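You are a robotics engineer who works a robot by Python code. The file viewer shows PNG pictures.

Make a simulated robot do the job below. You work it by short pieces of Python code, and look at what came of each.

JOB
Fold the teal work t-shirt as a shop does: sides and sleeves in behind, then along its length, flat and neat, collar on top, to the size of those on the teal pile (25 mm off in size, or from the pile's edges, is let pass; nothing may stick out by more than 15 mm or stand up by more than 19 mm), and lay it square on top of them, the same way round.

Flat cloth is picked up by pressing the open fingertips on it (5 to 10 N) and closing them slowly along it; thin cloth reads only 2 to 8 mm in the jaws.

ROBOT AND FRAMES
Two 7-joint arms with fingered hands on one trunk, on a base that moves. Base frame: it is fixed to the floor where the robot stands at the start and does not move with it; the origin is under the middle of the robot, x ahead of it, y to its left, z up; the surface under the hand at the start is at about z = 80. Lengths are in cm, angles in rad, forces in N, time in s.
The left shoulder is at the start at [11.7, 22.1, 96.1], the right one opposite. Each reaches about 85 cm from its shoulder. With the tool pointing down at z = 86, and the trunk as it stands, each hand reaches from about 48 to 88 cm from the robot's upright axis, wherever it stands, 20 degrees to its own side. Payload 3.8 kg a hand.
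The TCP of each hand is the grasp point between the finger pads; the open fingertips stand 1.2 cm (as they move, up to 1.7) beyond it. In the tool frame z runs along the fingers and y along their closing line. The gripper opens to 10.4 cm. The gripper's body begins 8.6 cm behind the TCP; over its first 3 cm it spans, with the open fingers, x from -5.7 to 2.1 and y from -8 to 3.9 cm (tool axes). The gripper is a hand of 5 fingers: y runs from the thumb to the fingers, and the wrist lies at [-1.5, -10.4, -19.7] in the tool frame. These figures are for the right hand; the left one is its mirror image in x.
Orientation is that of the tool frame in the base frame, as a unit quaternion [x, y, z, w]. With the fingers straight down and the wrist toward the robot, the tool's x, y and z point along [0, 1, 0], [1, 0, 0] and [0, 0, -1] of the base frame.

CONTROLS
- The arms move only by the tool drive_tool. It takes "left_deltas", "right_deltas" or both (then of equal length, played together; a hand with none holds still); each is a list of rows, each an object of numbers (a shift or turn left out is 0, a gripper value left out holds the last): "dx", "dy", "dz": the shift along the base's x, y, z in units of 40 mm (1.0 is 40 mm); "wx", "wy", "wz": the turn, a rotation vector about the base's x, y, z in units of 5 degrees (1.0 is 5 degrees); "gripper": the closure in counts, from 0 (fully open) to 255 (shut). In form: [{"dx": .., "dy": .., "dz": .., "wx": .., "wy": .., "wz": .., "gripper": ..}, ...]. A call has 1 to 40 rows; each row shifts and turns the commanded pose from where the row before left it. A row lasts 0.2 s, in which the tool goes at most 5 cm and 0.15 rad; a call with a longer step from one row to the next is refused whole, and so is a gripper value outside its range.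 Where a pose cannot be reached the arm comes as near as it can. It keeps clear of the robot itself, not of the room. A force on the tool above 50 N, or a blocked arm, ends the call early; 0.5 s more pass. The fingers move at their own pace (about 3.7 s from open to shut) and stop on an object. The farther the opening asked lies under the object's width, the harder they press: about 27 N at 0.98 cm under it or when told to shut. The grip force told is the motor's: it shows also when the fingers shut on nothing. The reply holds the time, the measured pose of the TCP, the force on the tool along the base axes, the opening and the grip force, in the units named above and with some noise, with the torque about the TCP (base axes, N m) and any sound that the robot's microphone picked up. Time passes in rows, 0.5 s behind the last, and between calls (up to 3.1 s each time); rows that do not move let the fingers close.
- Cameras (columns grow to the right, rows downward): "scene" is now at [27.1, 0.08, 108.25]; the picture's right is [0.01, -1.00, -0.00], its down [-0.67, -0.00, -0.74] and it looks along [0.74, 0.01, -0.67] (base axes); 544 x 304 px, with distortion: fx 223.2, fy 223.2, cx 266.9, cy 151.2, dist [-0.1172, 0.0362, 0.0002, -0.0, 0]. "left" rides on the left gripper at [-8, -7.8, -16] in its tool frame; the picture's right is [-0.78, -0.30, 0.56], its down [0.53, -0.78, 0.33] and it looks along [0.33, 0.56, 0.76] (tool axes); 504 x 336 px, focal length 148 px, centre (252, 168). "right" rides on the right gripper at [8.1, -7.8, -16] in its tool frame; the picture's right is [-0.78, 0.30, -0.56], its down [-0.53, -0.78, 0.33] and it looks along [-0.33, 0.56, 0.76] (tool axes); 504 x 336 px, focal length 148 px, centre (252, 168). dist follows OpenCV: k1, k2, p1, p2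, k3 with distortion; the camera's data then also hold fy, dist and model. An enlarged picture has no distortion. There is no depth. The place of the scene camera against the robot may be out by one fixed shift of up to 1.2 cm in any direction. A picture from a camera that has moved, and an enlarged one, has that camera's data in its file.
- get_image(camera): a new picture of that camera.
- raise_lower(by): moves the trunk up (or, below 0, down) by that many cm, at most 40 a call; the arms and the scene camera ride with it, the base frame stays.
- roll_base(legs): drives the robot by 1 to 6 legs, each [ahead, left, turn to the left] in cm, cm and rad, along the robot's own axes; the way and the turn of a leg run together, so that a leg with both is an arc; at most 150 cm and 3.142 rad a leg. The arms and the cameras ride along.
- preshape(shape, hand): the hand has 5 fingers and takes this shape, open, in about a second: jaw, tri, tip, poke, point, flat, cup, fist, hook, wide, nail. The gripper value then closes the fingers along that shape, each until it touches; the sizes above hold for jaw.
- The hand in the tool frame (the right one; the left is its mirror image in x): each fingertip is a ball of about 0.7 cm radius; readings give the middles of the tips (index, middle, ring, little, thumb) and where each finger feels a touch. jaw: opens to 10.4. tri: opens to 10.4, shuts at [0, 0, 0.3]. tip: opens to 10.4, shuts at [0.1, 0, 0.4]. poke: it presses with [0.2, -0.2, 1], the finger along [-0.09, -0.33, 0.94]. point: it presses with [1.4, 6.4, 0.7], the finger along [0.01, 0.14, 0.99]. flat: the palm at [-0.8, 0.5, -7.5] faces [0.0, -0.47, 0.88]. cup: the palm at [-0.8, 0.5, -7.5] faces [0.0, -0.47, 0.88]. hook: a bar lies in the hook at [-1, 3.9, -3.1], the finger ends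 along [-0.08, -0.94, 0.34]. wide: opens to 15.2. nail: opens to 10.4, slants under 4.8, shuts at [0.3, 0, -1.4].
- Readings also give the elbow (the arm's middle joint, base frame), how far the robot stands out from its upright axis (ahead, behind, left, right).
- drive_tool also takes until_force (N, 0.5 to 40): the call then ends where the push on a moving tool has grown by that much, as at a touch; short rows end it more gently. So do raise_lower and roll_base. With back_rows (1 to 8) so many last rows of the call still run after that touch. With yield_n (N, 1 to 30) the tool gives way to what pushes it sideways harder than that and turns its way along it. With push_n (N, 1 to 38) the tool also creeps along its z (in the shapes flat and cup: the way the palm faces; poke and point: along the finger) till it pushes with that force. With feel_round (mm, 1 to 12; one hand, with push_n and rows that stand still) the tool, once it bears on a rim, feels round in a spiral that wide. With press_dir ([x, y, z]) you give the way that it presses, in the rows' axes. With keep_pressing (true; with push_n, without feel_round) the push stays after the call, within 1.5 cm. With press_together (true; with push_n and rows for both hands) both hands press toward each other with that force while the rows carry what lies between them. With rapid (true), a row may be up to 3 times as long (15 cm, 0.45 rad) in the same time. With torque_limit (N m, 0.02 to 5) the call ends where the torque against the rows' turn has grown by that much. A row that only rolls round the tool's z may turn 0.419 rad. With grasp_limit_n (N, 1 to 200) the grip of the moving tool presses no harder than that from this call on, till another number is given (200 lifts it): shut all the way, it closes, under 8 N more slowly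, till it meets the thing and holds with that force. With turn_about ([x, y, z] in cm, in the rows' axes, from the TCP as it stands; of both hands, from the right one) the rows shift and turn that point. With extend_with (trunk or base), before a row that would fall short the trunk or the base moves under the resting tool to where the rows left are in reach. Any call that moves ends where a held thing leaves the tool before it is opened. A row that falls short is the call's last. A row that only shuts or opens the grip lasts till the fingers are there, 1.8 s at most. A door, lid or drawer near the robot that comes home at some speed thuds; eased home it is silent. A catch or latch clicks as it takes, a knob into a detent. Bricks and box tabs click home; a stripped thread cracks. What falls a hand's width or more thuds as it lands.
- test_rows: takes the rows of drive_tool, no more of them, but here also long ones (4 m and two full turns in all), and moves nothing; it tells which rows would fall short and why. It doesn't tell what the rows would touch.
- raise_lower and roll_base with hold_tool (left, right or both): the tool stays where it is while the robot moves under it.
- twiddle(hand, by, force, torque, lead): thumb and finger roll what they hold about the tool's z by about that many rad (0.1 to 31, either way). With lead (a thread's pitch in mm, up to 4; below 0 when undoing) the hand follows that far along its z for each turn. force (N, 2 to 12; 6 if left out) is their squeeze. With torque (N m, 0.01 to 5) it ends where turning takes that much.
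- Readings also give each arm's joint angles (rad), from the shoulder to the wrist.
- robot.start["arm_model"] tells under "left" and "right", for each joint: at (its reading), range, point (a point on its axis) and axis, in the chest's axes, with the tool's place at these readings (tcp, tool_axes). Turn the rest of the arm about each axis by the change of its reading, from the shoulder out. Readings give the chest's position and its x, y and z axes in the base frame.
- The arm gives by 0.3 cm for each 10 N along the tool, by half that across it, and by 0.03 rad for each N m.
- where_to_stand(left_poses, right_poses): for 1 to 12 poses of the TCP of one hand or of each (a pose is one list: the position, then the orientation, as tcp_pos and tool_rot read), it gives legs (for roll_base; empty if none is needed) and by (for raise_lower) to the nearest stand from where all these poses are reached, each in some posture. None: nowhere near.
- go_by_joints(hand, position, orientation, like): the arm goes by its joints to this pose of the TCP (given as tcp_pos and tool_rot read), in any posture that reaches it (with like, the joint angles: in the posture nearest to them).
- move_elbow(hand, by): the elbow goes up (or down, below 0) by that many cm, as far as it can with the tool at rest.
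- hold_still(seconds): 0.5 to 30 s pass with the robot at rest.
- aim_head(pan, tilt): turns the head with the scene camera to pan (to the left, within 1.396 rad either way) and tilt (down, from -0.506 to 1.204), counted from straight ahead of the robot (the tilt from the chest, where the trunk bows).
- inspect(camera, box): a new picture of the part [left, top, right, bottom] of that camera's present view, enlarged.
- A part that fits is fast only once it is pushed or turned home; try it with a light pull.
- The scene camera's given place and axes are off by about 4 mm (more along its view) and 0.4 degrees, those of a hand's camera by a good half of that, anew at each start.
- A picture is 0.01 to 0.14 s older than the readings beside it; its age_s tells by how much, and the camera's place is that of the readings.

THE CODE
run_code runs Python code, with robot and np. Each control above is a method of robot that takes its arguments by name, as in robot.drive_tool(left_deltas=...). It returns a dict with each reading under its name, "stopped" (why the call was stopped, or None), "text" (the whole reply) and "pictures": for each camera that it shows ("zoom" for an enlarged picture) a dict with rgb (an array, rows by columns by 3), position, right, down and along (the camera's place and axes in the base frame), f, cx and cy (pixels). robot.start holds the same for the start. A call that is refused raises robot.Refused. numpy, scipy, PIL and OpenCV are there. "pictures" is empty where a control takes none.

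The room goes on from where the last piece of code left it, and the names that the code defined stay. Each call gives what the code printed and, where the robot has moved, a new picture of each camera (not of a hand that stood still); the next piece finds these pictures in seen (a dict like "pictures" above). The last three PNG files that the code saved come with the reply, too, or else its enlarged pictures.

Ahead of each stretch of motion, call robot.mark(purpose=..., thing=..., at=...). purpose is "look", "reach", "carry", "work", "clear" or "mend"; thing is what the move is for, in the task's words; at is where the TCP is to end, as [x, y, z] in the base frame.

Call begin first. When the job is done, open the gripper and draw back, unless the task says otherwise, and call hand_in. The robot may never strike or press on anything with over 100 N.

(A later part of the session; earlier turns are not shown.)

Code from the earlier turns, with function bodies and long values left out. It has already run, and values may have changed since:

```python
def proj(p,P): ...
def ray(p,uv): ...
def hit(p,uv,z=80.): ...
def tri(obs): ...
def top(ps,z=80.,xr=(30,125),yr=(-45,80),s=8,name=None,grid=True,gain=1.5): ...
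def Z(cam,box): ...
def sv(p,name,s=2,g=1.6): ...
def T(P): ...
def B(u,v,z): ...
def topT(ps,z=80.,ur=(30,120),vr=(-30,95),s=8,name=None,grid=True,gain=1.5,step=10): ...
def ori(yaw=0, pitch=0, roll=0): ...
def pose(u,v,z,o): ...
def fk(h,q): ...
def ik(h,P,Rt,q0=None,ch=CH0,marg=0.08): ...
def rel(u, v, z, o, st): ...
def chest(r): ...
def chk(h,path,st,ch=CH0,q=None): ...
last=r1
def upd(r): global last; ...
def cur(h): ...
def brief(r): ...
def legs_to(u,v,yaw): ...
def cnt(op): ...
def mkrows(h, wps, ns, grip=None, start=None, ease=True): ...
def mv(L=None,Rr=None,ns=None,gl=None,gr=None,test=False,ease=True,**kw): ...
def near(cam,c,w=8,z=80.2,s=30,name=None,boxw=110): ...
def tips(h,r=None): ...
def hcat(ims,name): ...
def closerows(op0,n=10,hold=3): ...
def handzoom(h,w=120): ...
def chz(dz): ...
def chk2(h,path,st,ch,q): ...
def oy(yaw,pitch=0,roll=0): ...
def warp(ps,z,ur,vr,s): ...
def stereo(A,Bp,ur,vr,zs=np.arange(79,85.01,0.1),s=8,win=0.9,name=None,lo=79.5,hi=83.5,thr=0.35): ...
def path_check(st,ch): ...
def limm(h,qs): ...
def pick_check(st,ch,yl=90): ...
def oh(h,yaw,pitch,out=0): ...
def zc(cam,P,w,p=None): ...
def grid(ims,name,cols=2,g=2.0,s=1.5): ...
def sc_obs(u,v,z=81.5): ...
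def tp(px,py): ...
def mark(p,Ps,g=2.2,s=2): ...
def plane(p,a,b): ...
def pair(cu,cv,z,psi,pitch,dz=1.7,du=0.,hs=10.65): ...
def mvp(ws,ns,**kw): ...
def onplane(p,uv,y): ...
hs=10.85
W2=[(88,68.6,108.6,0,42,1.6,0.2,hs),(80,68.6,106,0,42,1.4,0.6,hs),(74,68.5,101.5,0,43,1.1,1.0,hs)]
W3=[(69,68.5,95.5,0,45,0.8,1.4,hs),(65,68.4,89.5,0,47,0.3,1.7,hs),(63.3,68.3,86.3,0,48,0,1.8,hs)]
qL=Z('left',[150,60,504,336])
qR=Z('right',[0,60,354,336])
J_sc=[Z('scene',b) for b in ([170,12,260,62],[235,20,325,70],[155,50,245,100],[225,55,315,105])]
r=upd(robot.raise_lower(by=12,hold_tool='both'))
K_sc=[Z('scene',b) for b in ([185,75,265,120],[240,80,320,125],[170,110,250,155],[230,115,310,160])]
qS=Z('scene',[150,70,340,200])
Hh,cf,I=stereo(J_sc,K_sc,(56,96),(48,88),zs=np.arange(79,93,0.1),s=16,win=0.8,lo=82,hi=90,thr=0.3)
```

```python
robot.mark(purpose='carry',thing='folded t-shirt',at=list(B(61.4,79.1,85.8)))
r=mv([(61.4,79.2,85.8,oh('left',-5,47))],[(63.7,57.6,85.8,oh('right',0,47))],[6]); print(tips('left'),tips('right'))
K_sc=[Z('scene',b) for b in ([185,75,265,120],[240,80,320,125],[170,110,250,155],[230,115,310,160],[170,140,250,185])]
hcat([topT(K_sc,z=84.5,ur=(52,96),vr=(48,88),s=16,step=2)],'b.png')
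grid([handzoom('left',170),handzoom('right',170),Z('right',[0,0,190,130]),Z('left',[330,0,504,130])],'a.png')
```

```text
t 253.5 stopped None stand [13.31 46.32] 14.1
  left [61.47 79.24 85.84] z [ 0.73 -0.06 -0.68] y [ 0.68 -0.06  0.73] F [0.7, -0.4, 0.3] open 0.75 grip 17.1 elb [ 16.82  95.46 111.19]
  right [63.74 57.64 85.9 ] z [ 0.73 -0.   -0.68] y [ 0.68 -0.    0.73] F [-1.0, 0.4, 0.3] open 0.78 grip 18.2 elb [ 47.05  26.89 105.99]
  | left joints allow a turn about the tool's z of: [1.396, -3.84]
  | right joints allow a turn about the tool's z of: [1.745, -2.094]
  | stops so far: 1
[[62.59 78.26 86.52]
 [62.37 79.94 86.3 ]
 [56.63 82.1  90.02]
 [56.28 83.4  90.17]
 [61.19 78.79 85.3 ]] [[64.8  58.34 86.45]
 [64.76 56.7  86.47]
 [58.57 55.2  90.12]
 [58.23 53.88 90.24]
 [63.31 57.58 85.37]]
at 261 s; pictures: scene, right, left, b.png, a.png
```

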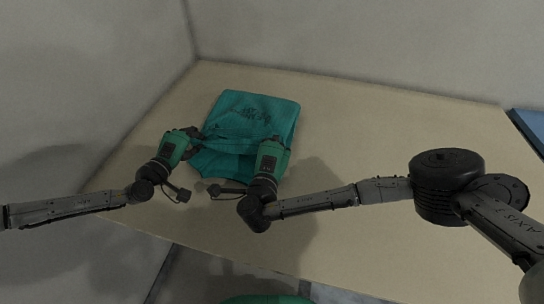

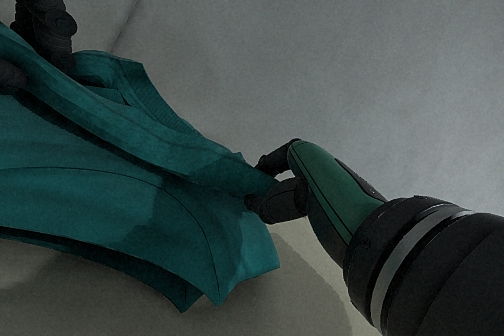

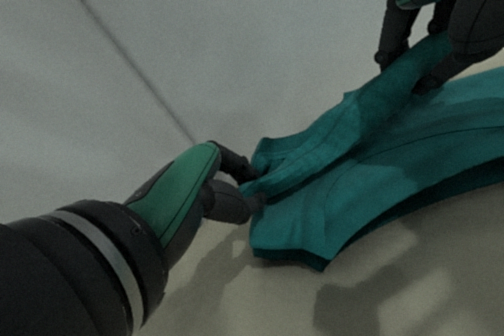

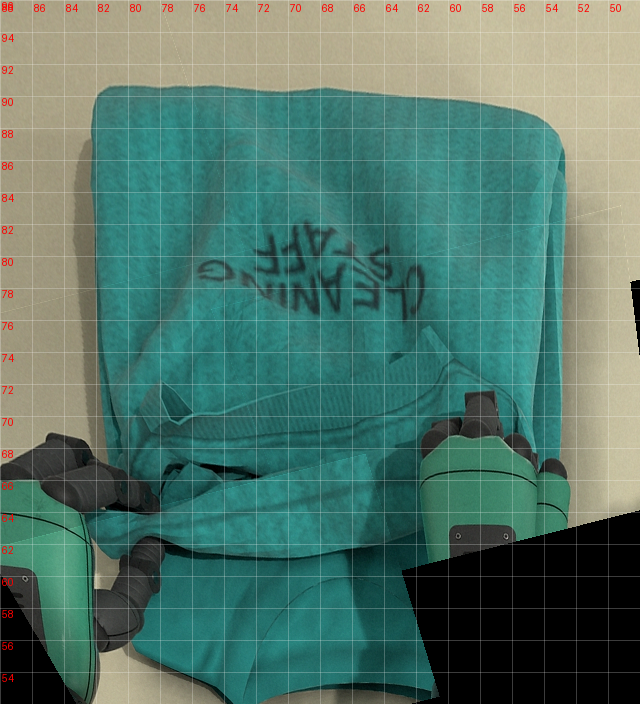

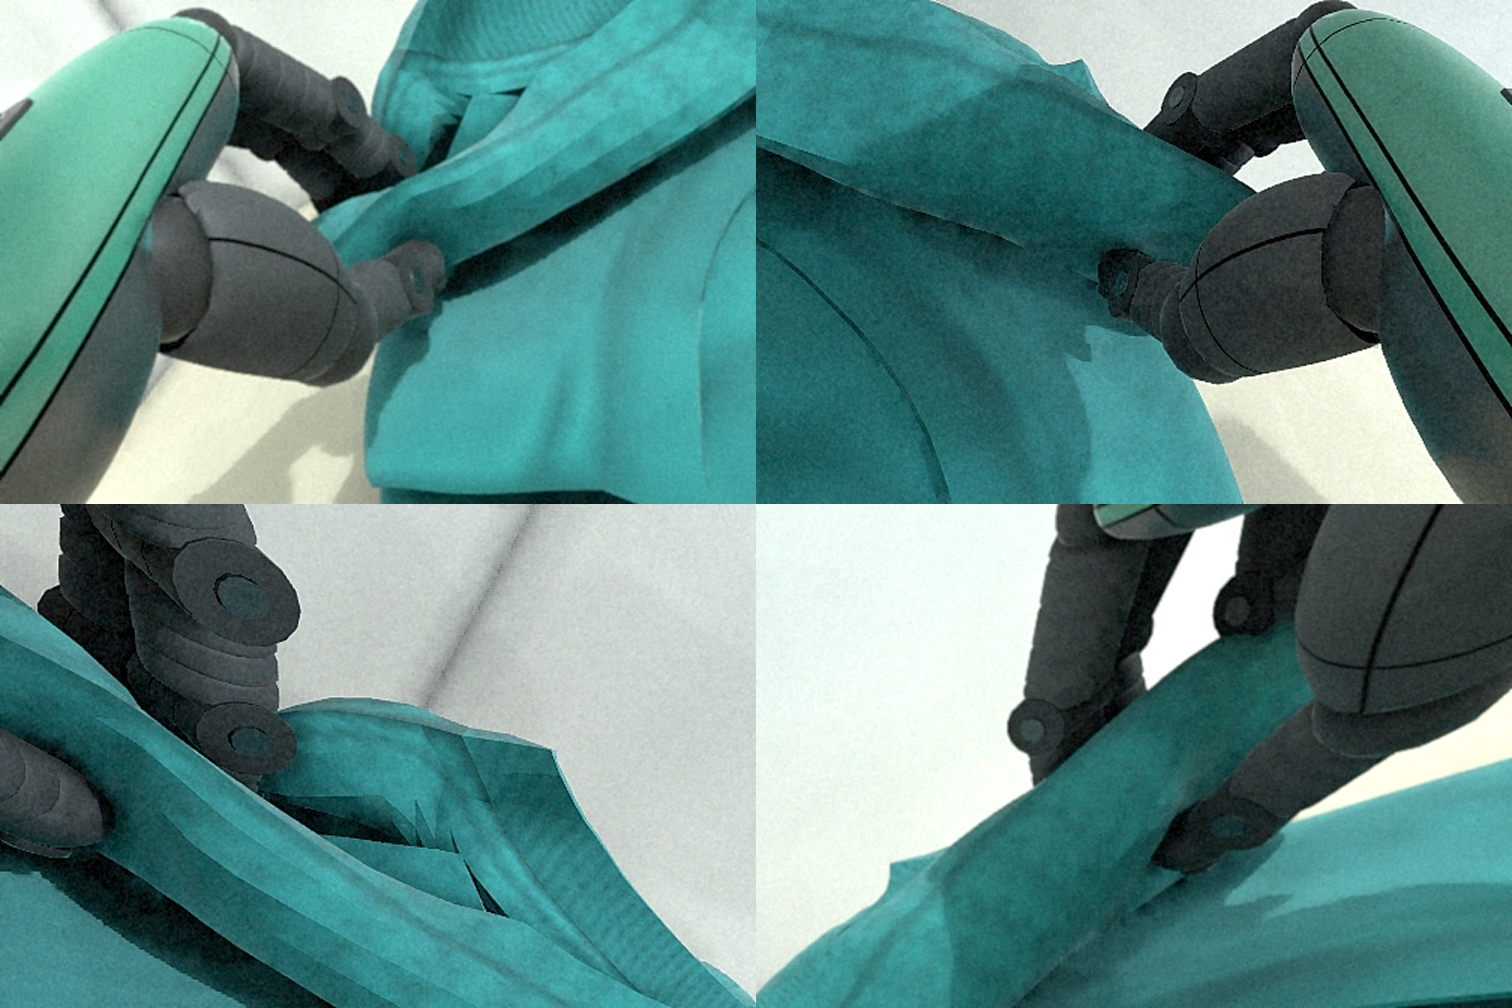

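```python
def atF(h,u,v,z,yaw,pitch,op):
    o=oh(h,yaw,pitch); P=B(u,v,z)-o.apply([0,(op+1.35)/2,0.35]); t=T(P); return (t[0],t[1],t[2],o)
r=mv([(60.2,79.1,85.7,oh('left',-5,47))],[(63.0,57.7,85.7,oh('right',0,47))],[5])
Fl=tips('left')[:2].mean(0); Fr=tips('right')[:2].mean(0); print(Fl,Fr)
robot.mark(purpose='clear',thing='folded t-shirt',at=list(B(58,79,86.5)))
ops=[0.8,2.2,3.6,5.0]
L=[atF('left',*Fl,-5,44,2.2),atF('left',*Fl,-4,26,3.6),atF('left',*Fl,-2,4,5.0)]
Rr=[atF('right',*Fr,0,44,2.2),atF('right',*Fr,0,26,3.6),atF('right',*Fr,0,4,5.0)]
gs=np.interp(np.arange(1,18),[0,5,11,17],[cnt(o) for o in ops])
mv(L,Rr,[5,6,6],test=True)
r=mv(L,Rr,[5,6,6],gl=lambda i:float(gs[i]),gr=lambda i:float(gs[i])); print(tips('left'),tips('right'))
qS=Z('scene',[150,70,340,200]); sv(qS,'a.png',g=1.8)
qL=Z('left',[200,40,480,270]); qR=Z('right',[20,40,300,270]); grid([qL,qR],'b.png')
```

```text
t 266.5 stopped None stand [13.31 46.32] 14.1
  left [60.12 79.04 85.8 ] z [ 0.73 -0.06 -0.68] y [ 0.68 -0.06  0.73] F [0.7, -0.8, 0.1] open 0.75 grip 17.2 elb [ 16.03  95.69 111.41]
  right [63.04 57.64 85.71] z [ 0.73  0.   -0.68] y [0.68 0.   0.73] F [-1.0, 0.2, 0.3] open 0.78 grip 18.0 elb [ 46.84  26.86 105.81]
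  | left joints allow a turn about the tool's z of: [1.571, -3.84]
  | right joints allow a turn about the tool's z of: [1.745, -2.094]
  | stops so far: 1
[61.13  78.915 86.37 ] [64.075 57.54  86.27 ]
every row is in reach
left fingertips at the last pose, as now bent (base frame): [[76.2, 61.7, 86.1], [76.3, 63.5, 86.2], [75.0, 65.6, 92.9], [75.2, 66.8, 93.4], [74.5, 62.6, 86.2]]
right fingertips at the last pose, as now bent (base frame): [[74.1, 41.9, 86.1], [73.7, 40.2, 86.1], [71.4, 39.2, 93.0], [70.9, 38.0, 93.4], [72.1, 41.4, 86.2]]
t 270.7 stopped None stand [13.31 46.32] 14.1
  left [57.99 79.08 86.46] z [ 0.07 -0.   -1.  ] y [ 1.   -0.04  0.07] F [0.0, -0.3, 0.1] open 4.86 grip 0.2 elb [ 21.21  96.05 120.6 ]
  right [60.82 57.55 86.41] z [ 0.07  0.   -1.  ] y [1.   0.   0.07] F [-0.6, 0.0, 0.3] open 4.91 grip 0.1 elb [ 48.22  23.28 108.49]
  | left joints allow a turn about the tool's z of: [0.349, -2.443]
  | right joints allow a turn about the tool's z of: [1.745, -4.014]
  | stops so far: 1
[[61.08 78.07 86.27]
 [61.2  79.85 86.27]
 [57.08 81.51 91.93]
 [56.83 82.68 92.63]
 [54.71 79.23 85.92]] [[64.05 58.47 86.22]
 [63.96 56.64 86.19]
 [59.65 55.06 91.75]
 [59.56 53.91 92.53]
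 [57.58 57.45 85.91]]
at 271 s; pictures: scene, right, left, a.png, b.png
```

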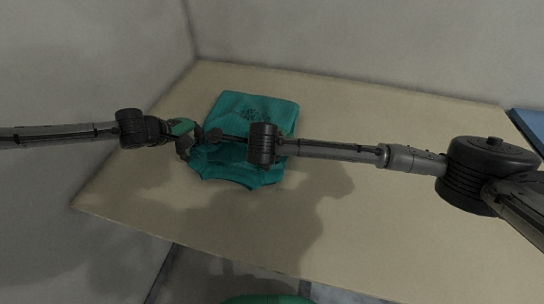

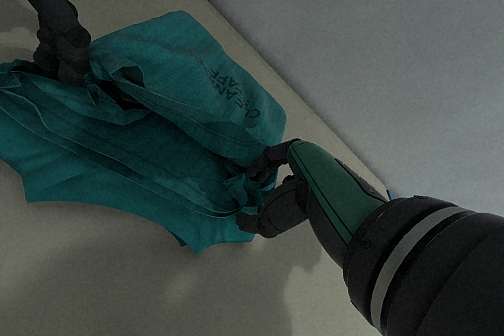

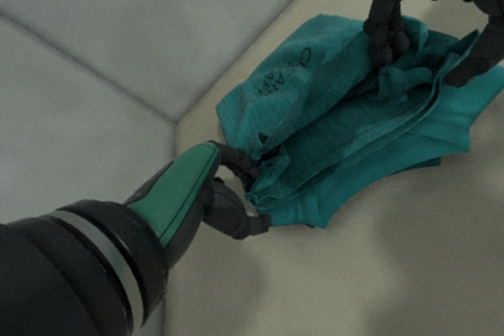

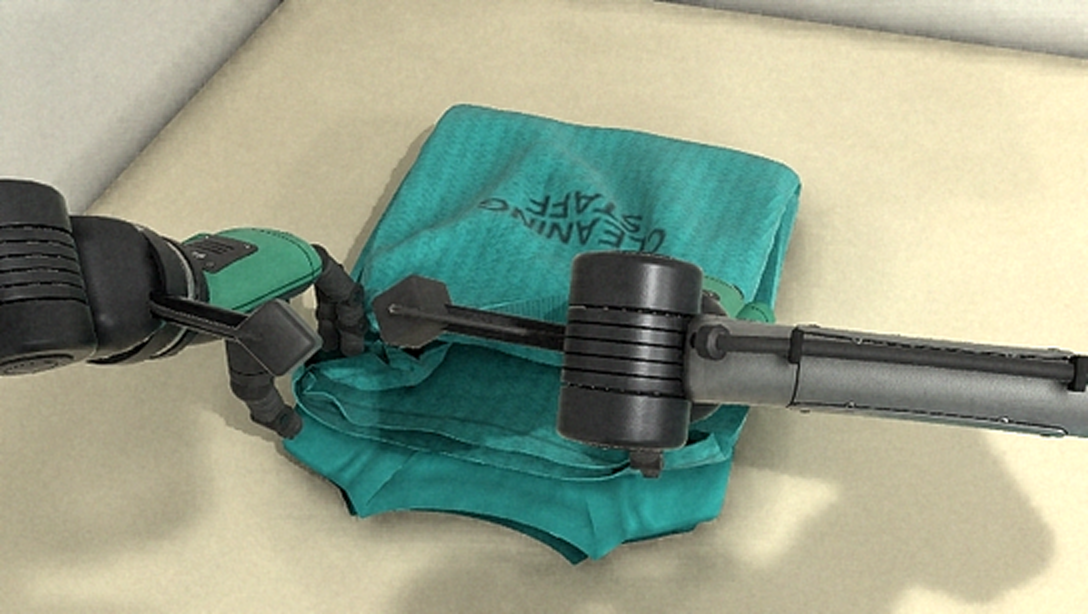

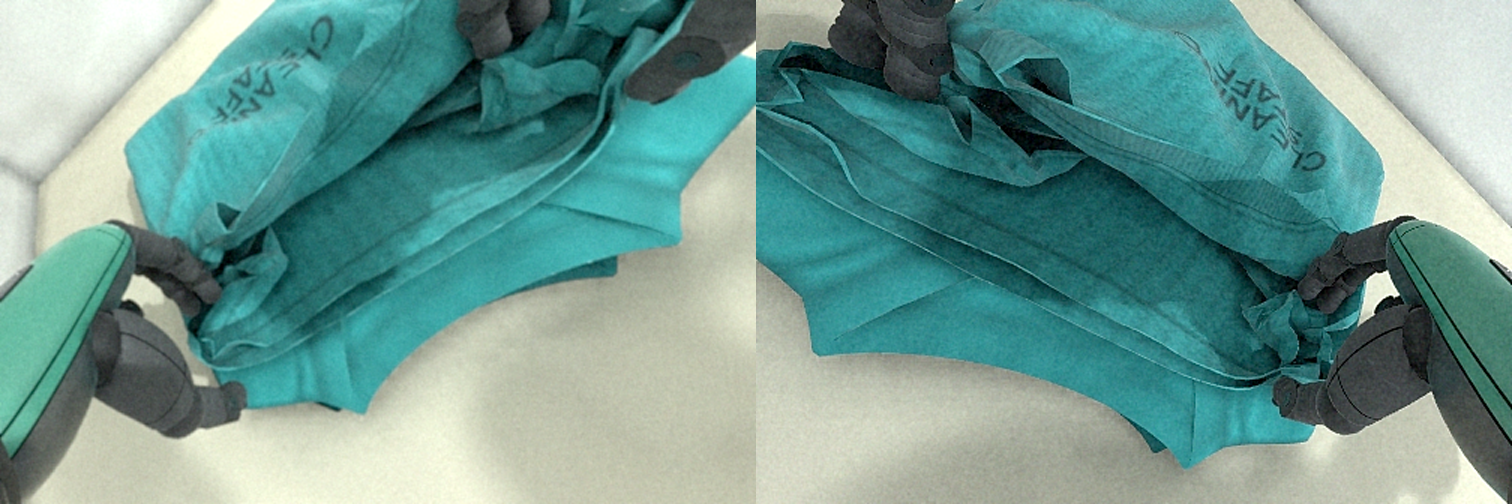

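```python
l1=Z('left',[225,100,345,220]); l2=Z('left',[330,20,480,130]); r1_=Z('right',[160,110,300,230]); r2_=Z('right',[40,30,180,140])
grid([l1,l2,r2_,r1_],'a.png')
L_sc=[Z('scene',b) for b in ([185,80,265,125],[240,85,320,130],[170,110,250,155],[230,115,310,160],[175,145,255,190],[225,150,305,195])]
topT(L_sc,z=84.5,ur=(48,96),vr=(48,88),s=18,step=2,name='b.png')
```

```text
at 271 s; pictures: a.png, b.png
```

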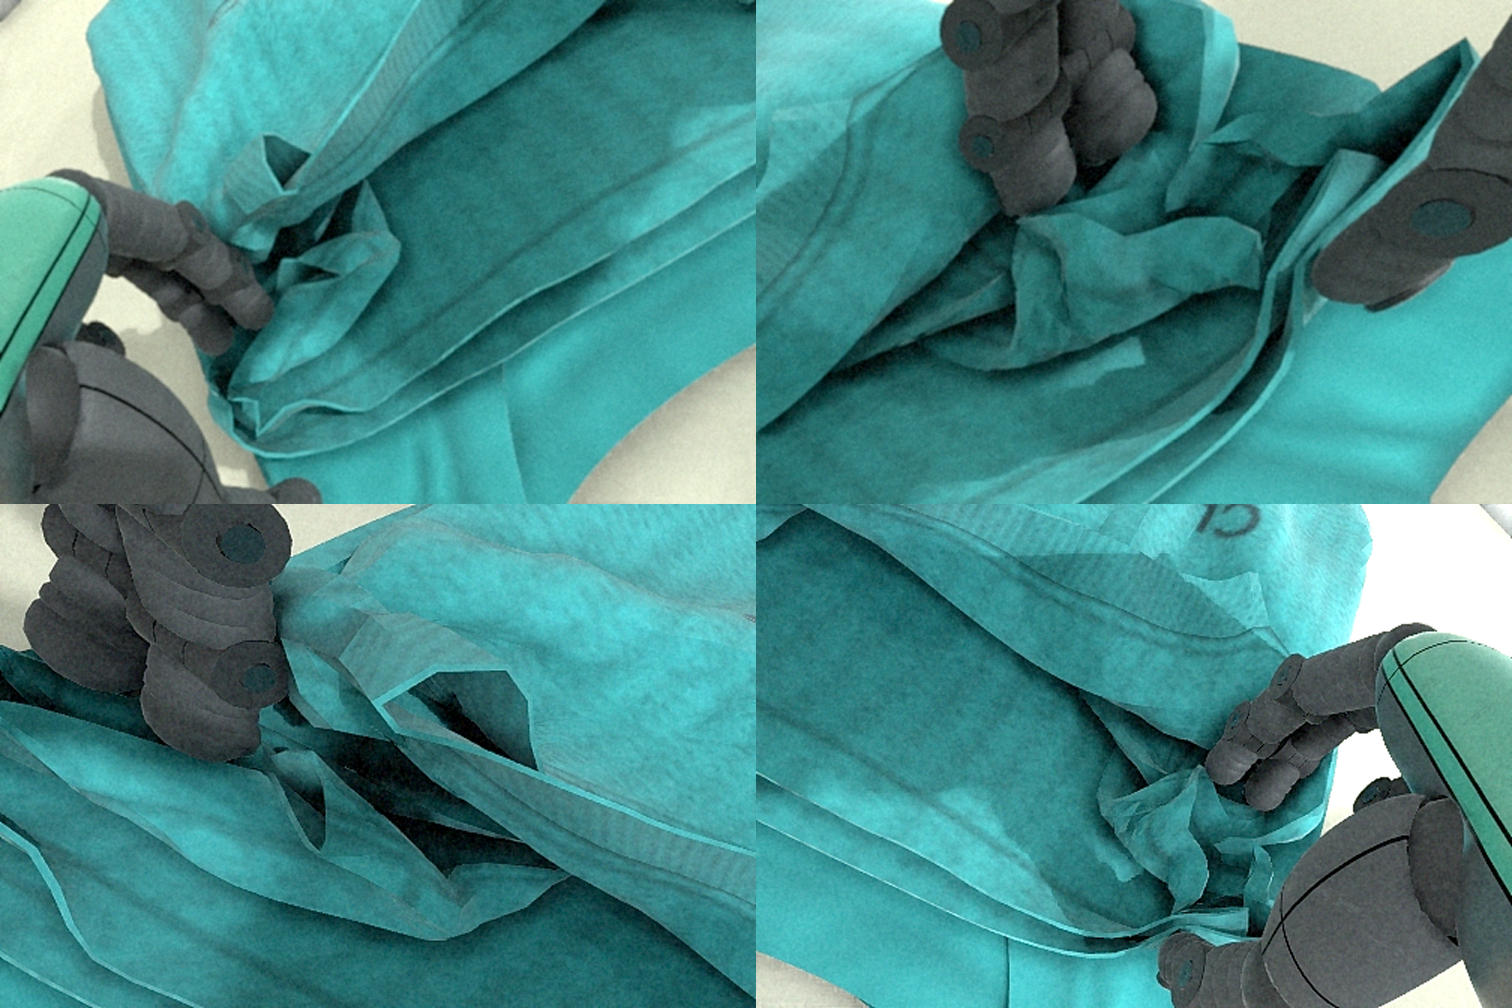

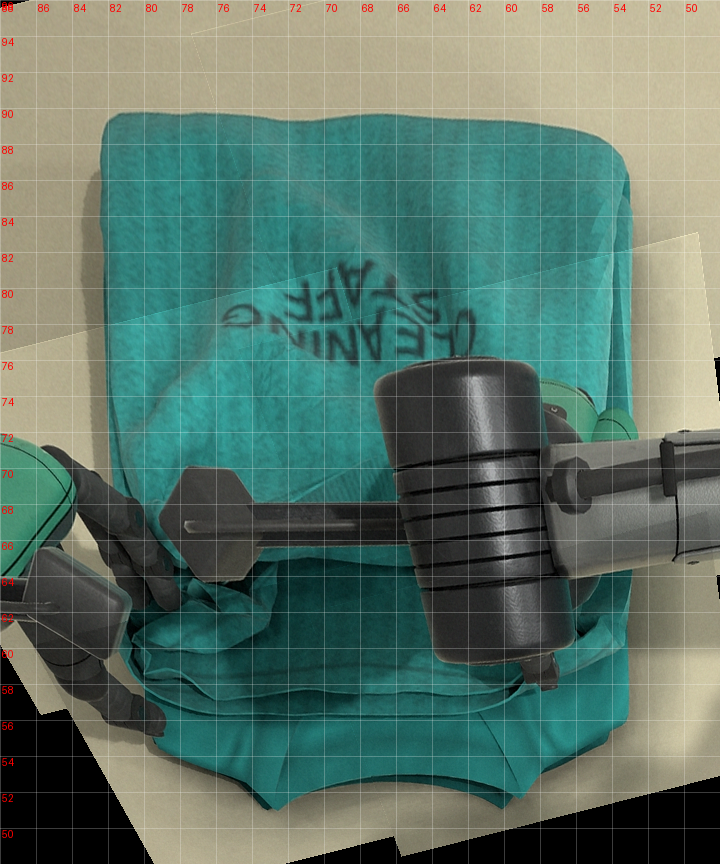

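```python
p=Z('scene',[150,70,340,200]); sv(p,'ov.png')
```

```text
at 271 s; pictures: ov.png
```

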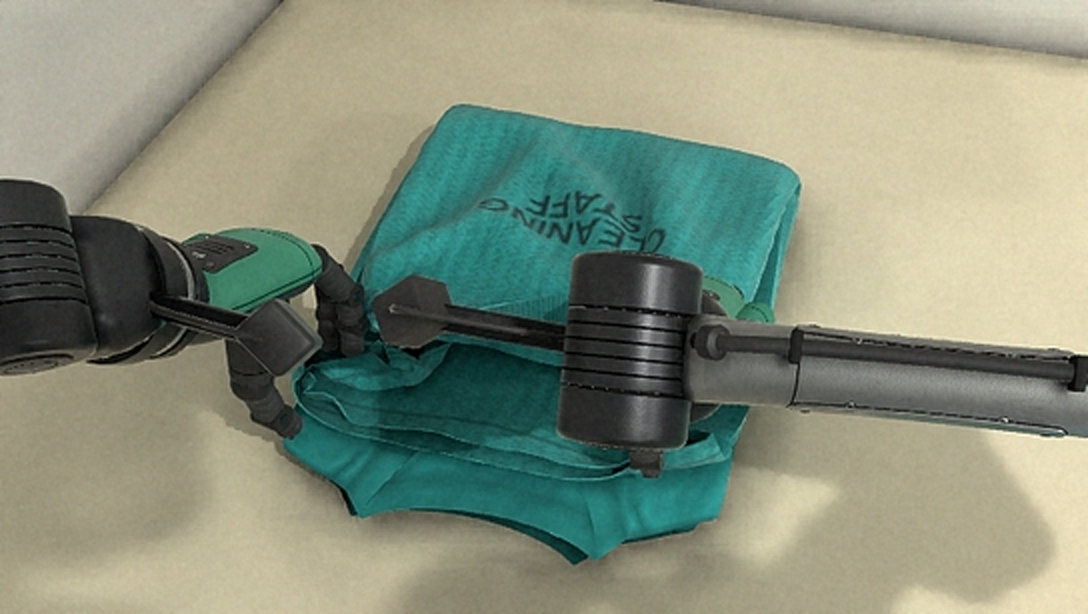

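```python
pl=robot.get_image(camera='left')['pictures']['left']; pr=robot.get_image(camera='right')['pictures']['right']
for p in (pl,pr): print(T(p['position']).round(1))
zl=Z('left',[150,110,420,290]); zr=Z('right',[84,110,354,290])
grid([pl,pr],'a.png',cols=2,s=1.6)
grid([zl],'b.png',cols=1,s=2.2); grid([zr],'c.png',cols=1,s=2.2)
print(tips('left').round(1)); print(tips('right').round(1))
```

```text
[ 48.8  71.2 101.9]
[ 51.9  65.6 101.8]
[[61.1 78.1 86.3]
 [61.2 79.8 86.3]
 [57.1 81.5 91.9]
 [56.8 82.7 92.6]
 [54.7 79.2 85.9]]
[[64.  58.5 86.2]
 [64.  56.6 86.2]
 [59.6 55.1 91.8]
 [59.6 53.9 92.5]
 [57.6 57.4 85.9]]
at 271 s; pictures: a.png, b.png, c.png
```

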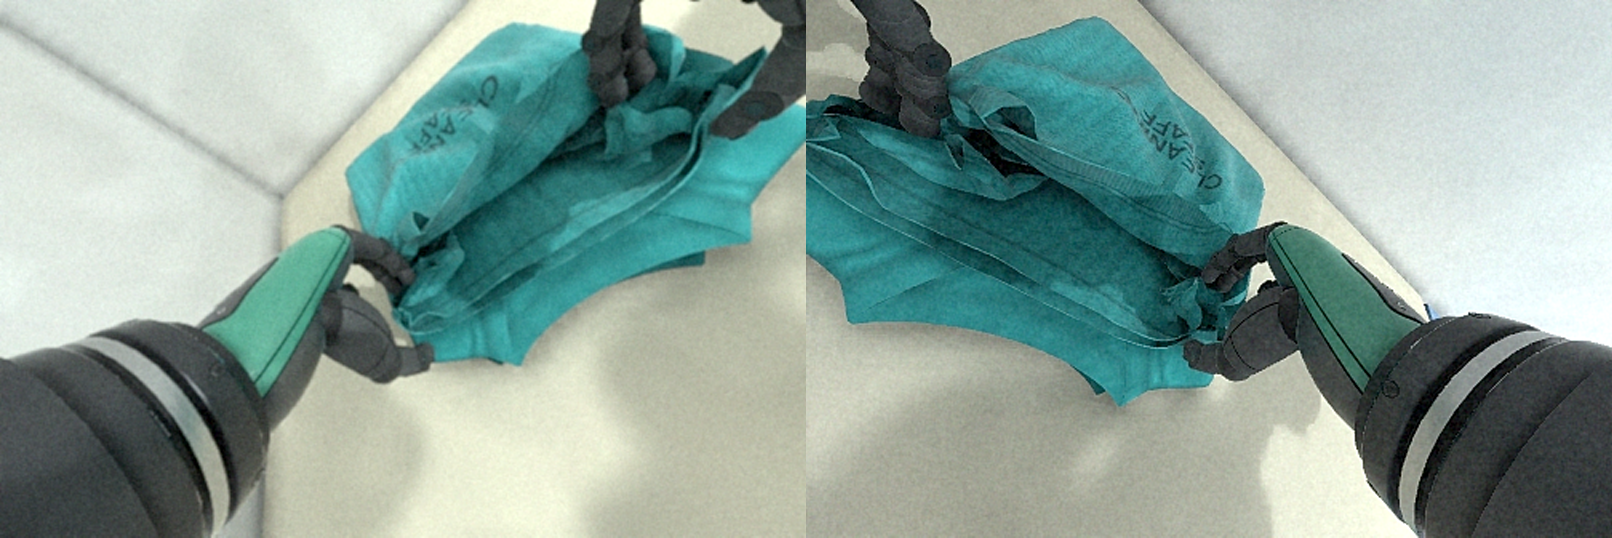

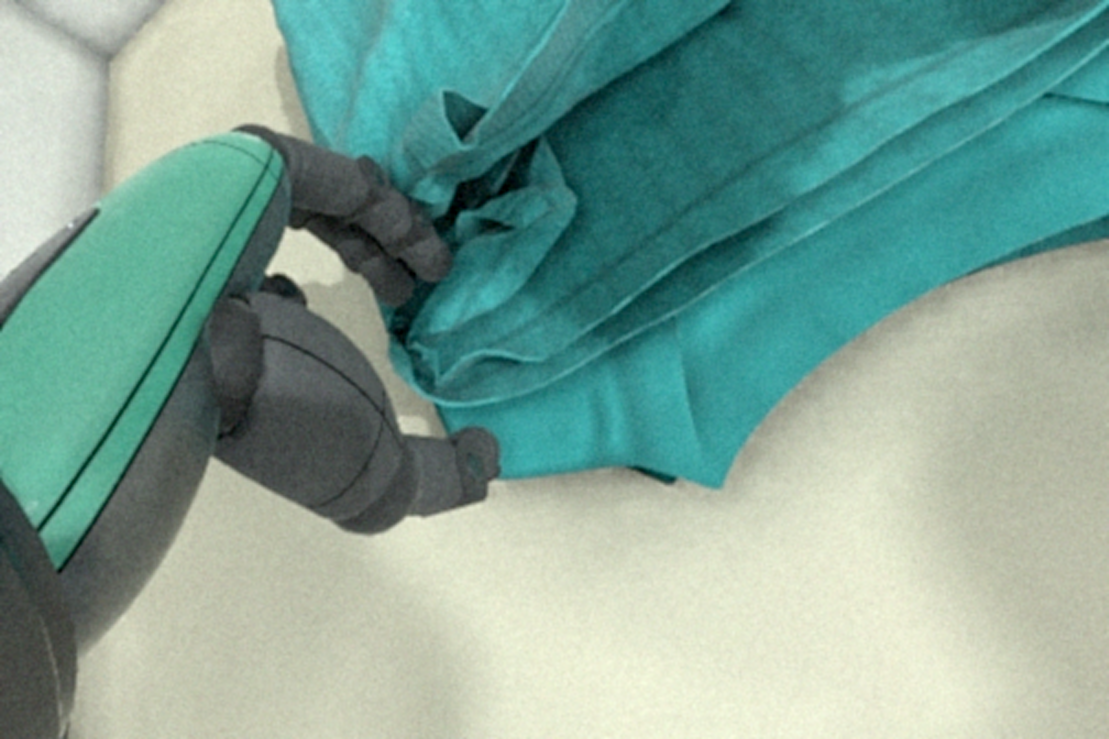

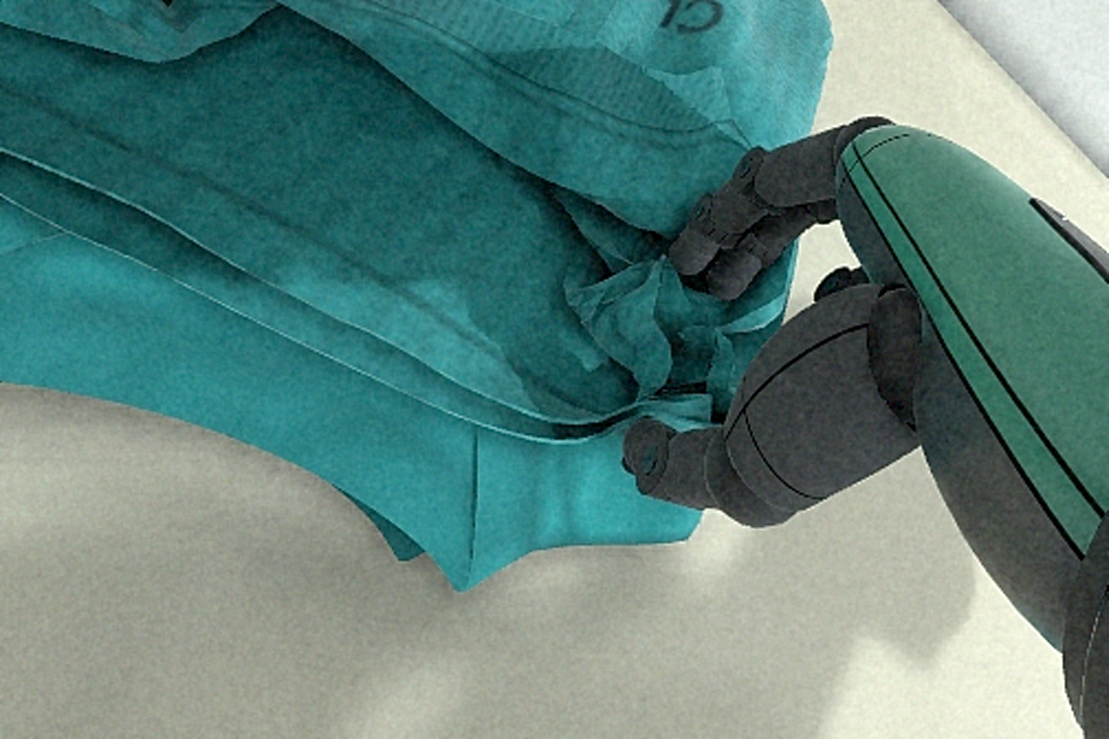

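```python
A1=Z('left',[230,20,420,146]); A2=Z('left',[220,90,340,170]); A3=Z('left',[330,20,470,113])
B1=Z('right',[70,10,340,190]); B2=Z('right',[70,30,190,110]); B3=Z('right',[190,80,310,160])
grid([A1,B1],'a.png',cols=2,s=1.8,g=1.8)
grid([A2,A3],'b.png',cols=2,s=1.8,g=1.8)
grid([B2,B3],'c.png',cols=2,s=1.8,g=2.0)
```

```text
at 271 s; pictures: a.png, b.png, c.png
```

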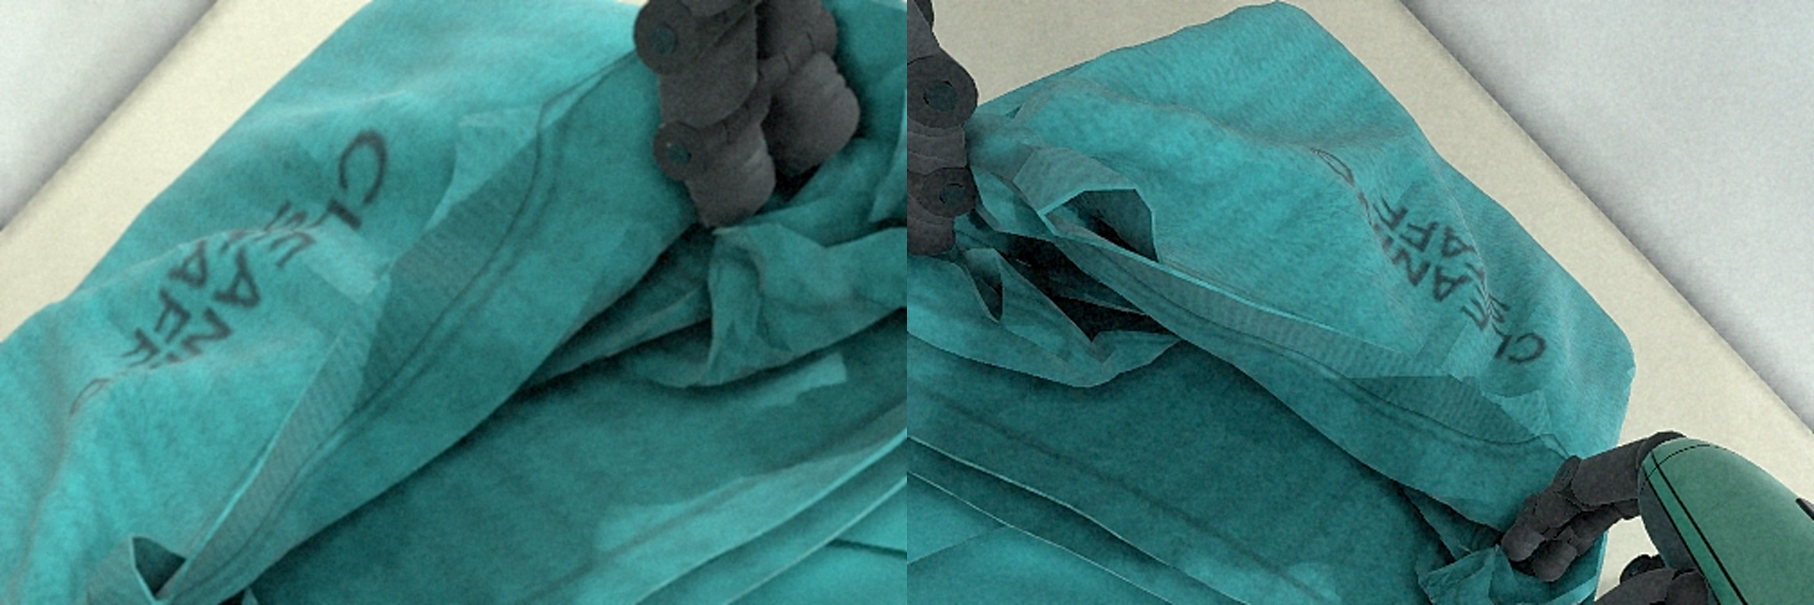

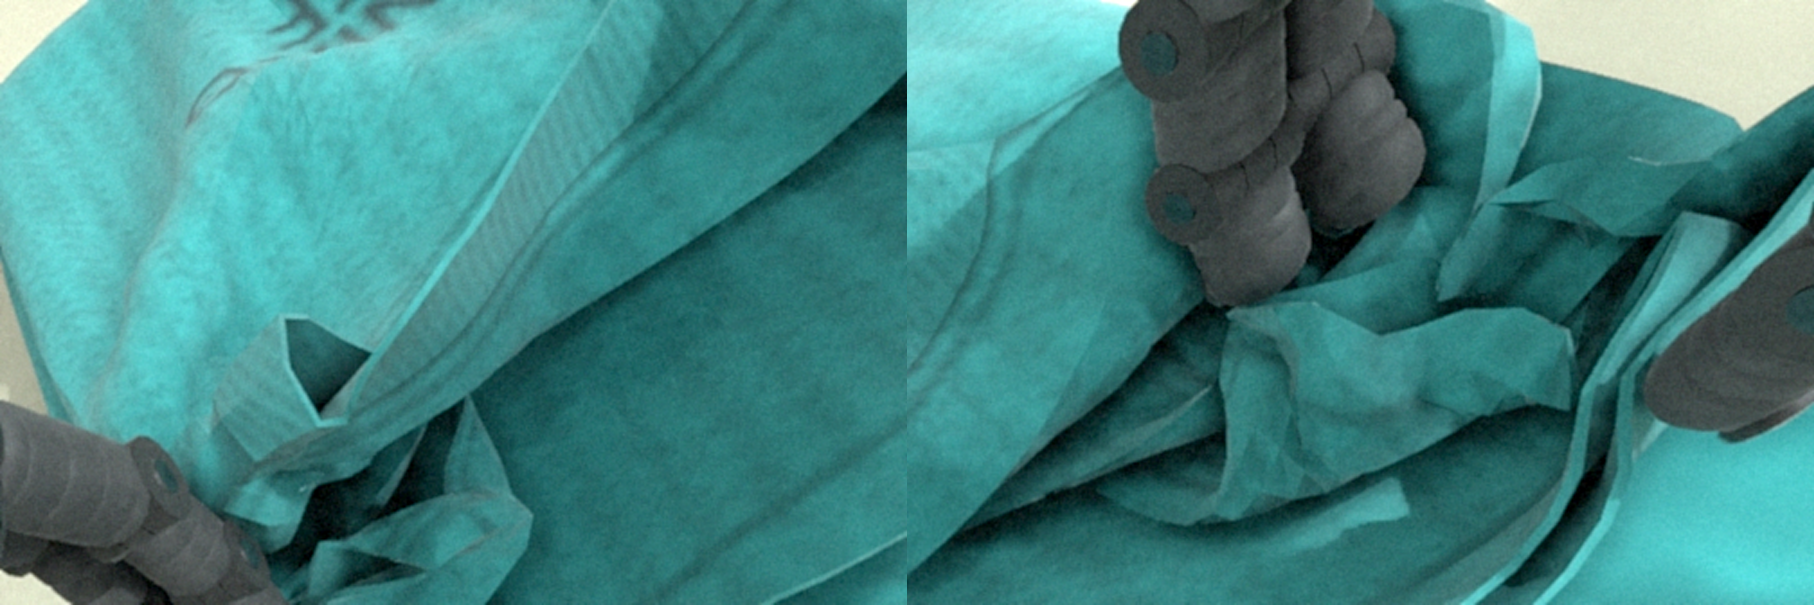

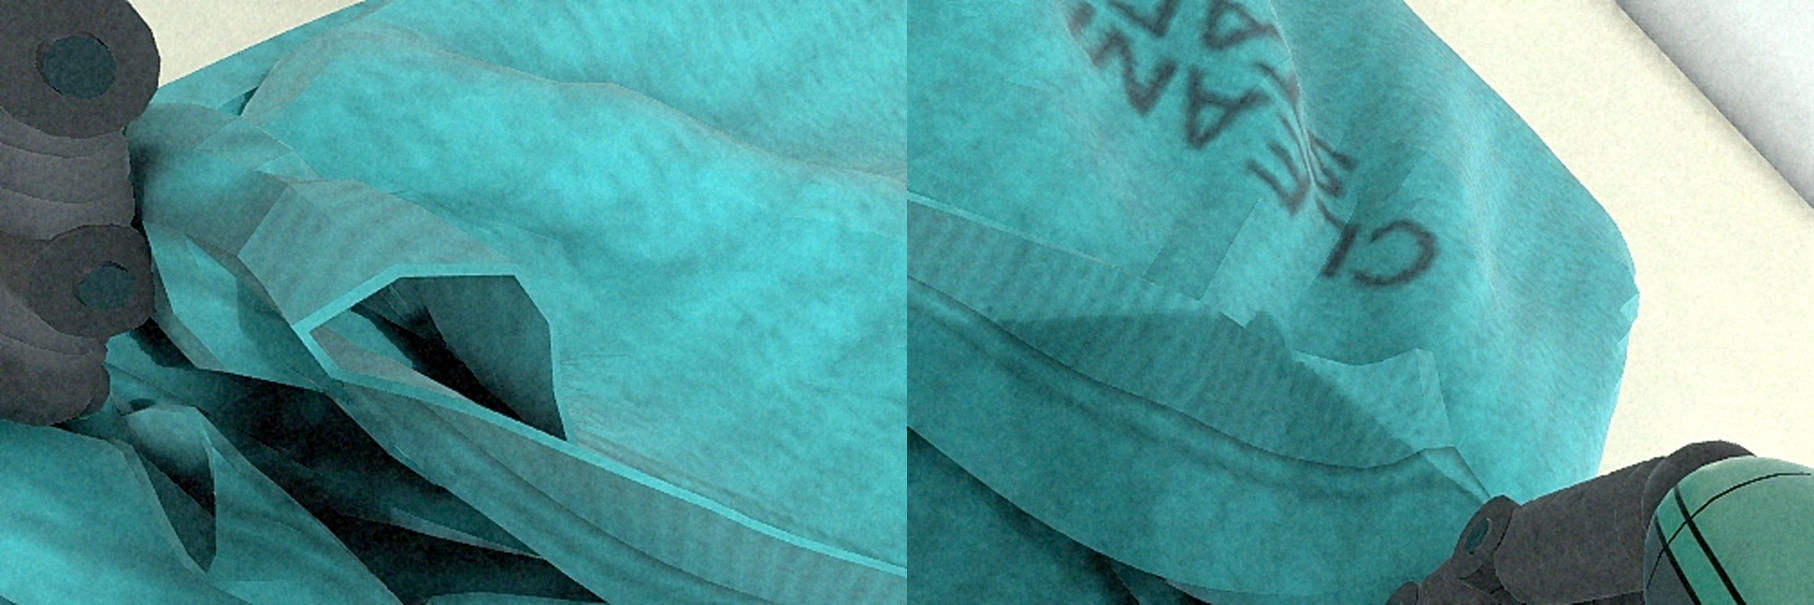

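```python
def tr(*obs):
    X,e=tri([(p,np.array(uv,float)) for p,uv in obs]); return T(X).round(1),e
s=1.8
print('L tip',tr((A2,(320/s,420/s)),(B2,(300/s,333/s))))
print('L front band corner',tr((A2,(287/s,318/s)),(B2,(402/s,268/s))))
print('L seam',tr((A2,(255/s,465/s)),(B2,(238/s,262/s))))
print('R tip',tr((A1,(460/s,115/s)),(B3,((1420-907)/s,350/s))))
print('R seam',tr((A1,(543/s,103/s)),(B3,((1452-907)/s,450/s))))
print('R thumb/idx check')
S1=Z('scene',[185,115,275,165]); S2=Z('scene',[205,120,265,154])
grid([S1,S2],'a.png',cols=1,s=2,g=1.8)
```

```text
L tip (array([61.7, 74.4, 89.4]), [array([-6.7, -5.3]), array([-2.5, 13.3])])
L front band corner (array([62.3, 73.8, 90.8]), [array([-2.1, -1.6]), array([-0.6,  4.2])])
L seam (array([62.9, 76.1, 88.3]), [array([-6.4, -5. ]), array([-2.4, 13.2])])
R tip (array([69.7, 60.9, 88.9]), [array([-3.2, -3.1]), array([-2.5,  5.8])])
R seam (array([69.3, 59.1, 87.8]), [array([-3.8, -3.3]), array([-2.6,  6.3])])
R thumb/idx check
at 271 s; pictures: a.png
```

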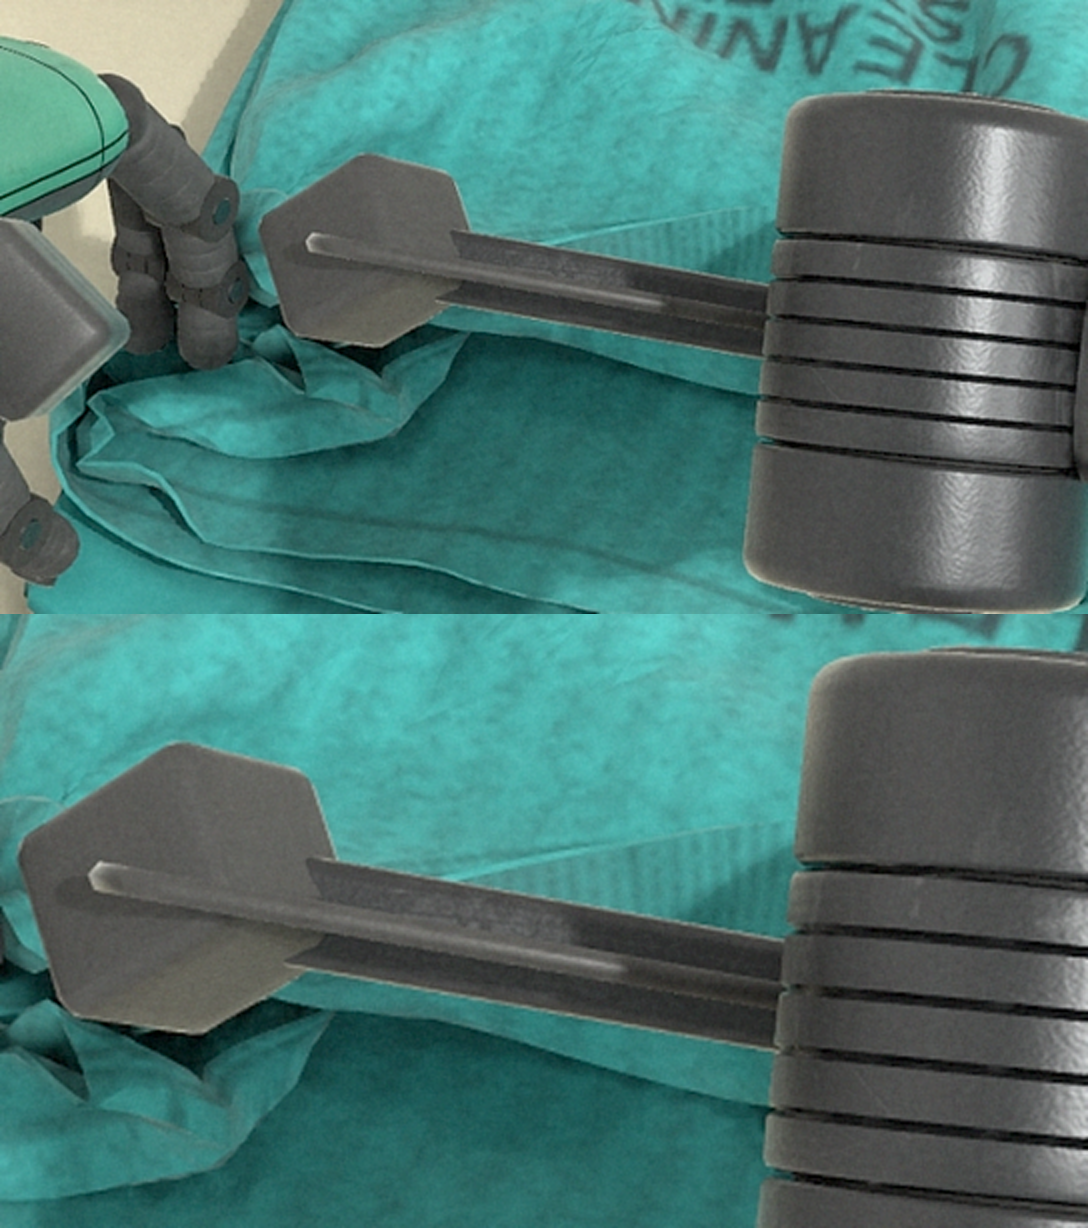

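```python
old=dict(A1=A1,A2=A2,A3=A3,B1=B1,B2=B2,B3=B3,pl=pl,pr=pr,S1=S1,S2=S2)
L=[(57.8,79.2,90.5,oh('left',0,2)),(64.5,79.3,94.5,oh('left',0,-10))]
Rr=[(60.6,57.4,90.5,oh('right',0,2)),(69,56.5,94.5,oh('right',0,-15))]
mv(L,Rr,[4,6],test=True)
robot.mark(purpose='reach',thing='shoulders of the teal work t-shirt',at=B(64.5,79.3,94.5).tolist())
r=mv(L,Rr,[4,6],until_force=None) if False else mv(L,Rr,[4,6])
p=Z('scene',[150,70,340,200]); sv(p,'ov.png')
```

```text
every row is in reach
left fingertips at the last pose, as now bent (base frame): [[84.3, 60.0, 93.5], [84.8, 61.8, 93.5], [82.4, 64.0, 100.0], [82.7, 65.1, 100.7], [78.3, 62.4, 94.8]]
right fingertips at the last pose, as now bent (base frame): [[83.6, 38.6, 93.3], [83.2, 36.8, 93.3], [80.6, 35.8, 100.0], [80.5, 34.7, 100.7], [77.3, 39.2, 95.1]]
t 273.5 stopped None stand [13.31 46.32] 14.1
  left [64.5  79.26 94.56] z [-0.17  0.   -0.98] y [ 0.98  0.   -0.17] F [-0.3, -0.2, 0.0] open 4.89 grip 0.1 elb [ 28.04  92.07 124.9 ]
  right [69.   56.45 94.51] z [-0.26 -0.   -0.97] y [ 0.97 -0.   -0.26] F [0.5, -0.2, 0.1] open 4.91 grip 0.1 elb [ 50.07  25.37 113.41]
  | left joints allow a turn about the tool's z of: [1.396, -2.094]
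  | right joints allow a turn about the tool's z of: [1.047, -1.92]
  | stops so far: 1
at 273 s; pictures: scene, right, left, ov.png
```

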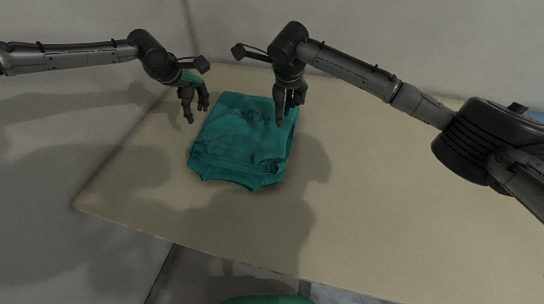

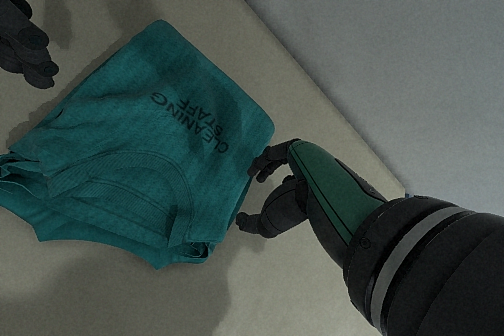

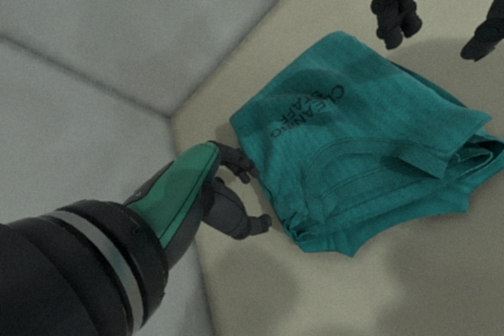

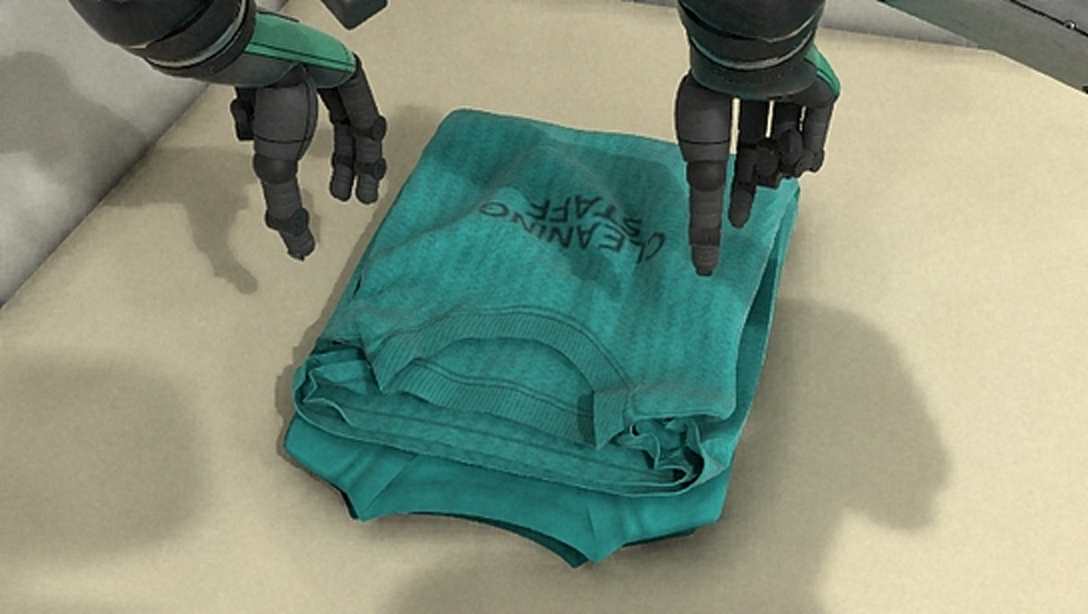

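```python
tiles=[[185,80,265,125],[240,85,320,130],[170,110,250,155],[230,115,310,160],[175,145,255,190],[225,150,305,195]]
SC=[Z('scene',b) for b in tiles]; ov=Z('scene',[150,70,340,200])
pl=robot.get_image(camera='left')['pictures']['left']; pr=robot.get_image(camera='right')['pictures']['right']
print(T(ov['position']).round(1),T(pl['position']).round(1),T(pr['position']).round(1))
C1=Z('scene',[180,130,245,180]); C2=Z('scene',[235,140,300,190])
grid([C1,C2],'a.png',cols=2,s=1.7,g=1.9)
zl=Z('left',[220,20,504,270]); zr=Z('right',[0,10,290,280])
grid([zl,zr],'b.png',cols=2,s=1.9,g=1.9)
topT([ov]+SC,z=85,ur=(48,95),vr=(46,90),s=20,step=2,name='c.png',gain=1.8)
```

```text
[ 25.1  49.2 133.4] [ 59.5  71.1 111.6] [ 65.7  64.6 111.9]
at 273 s; pictures: a.png, b.png, c.png
```

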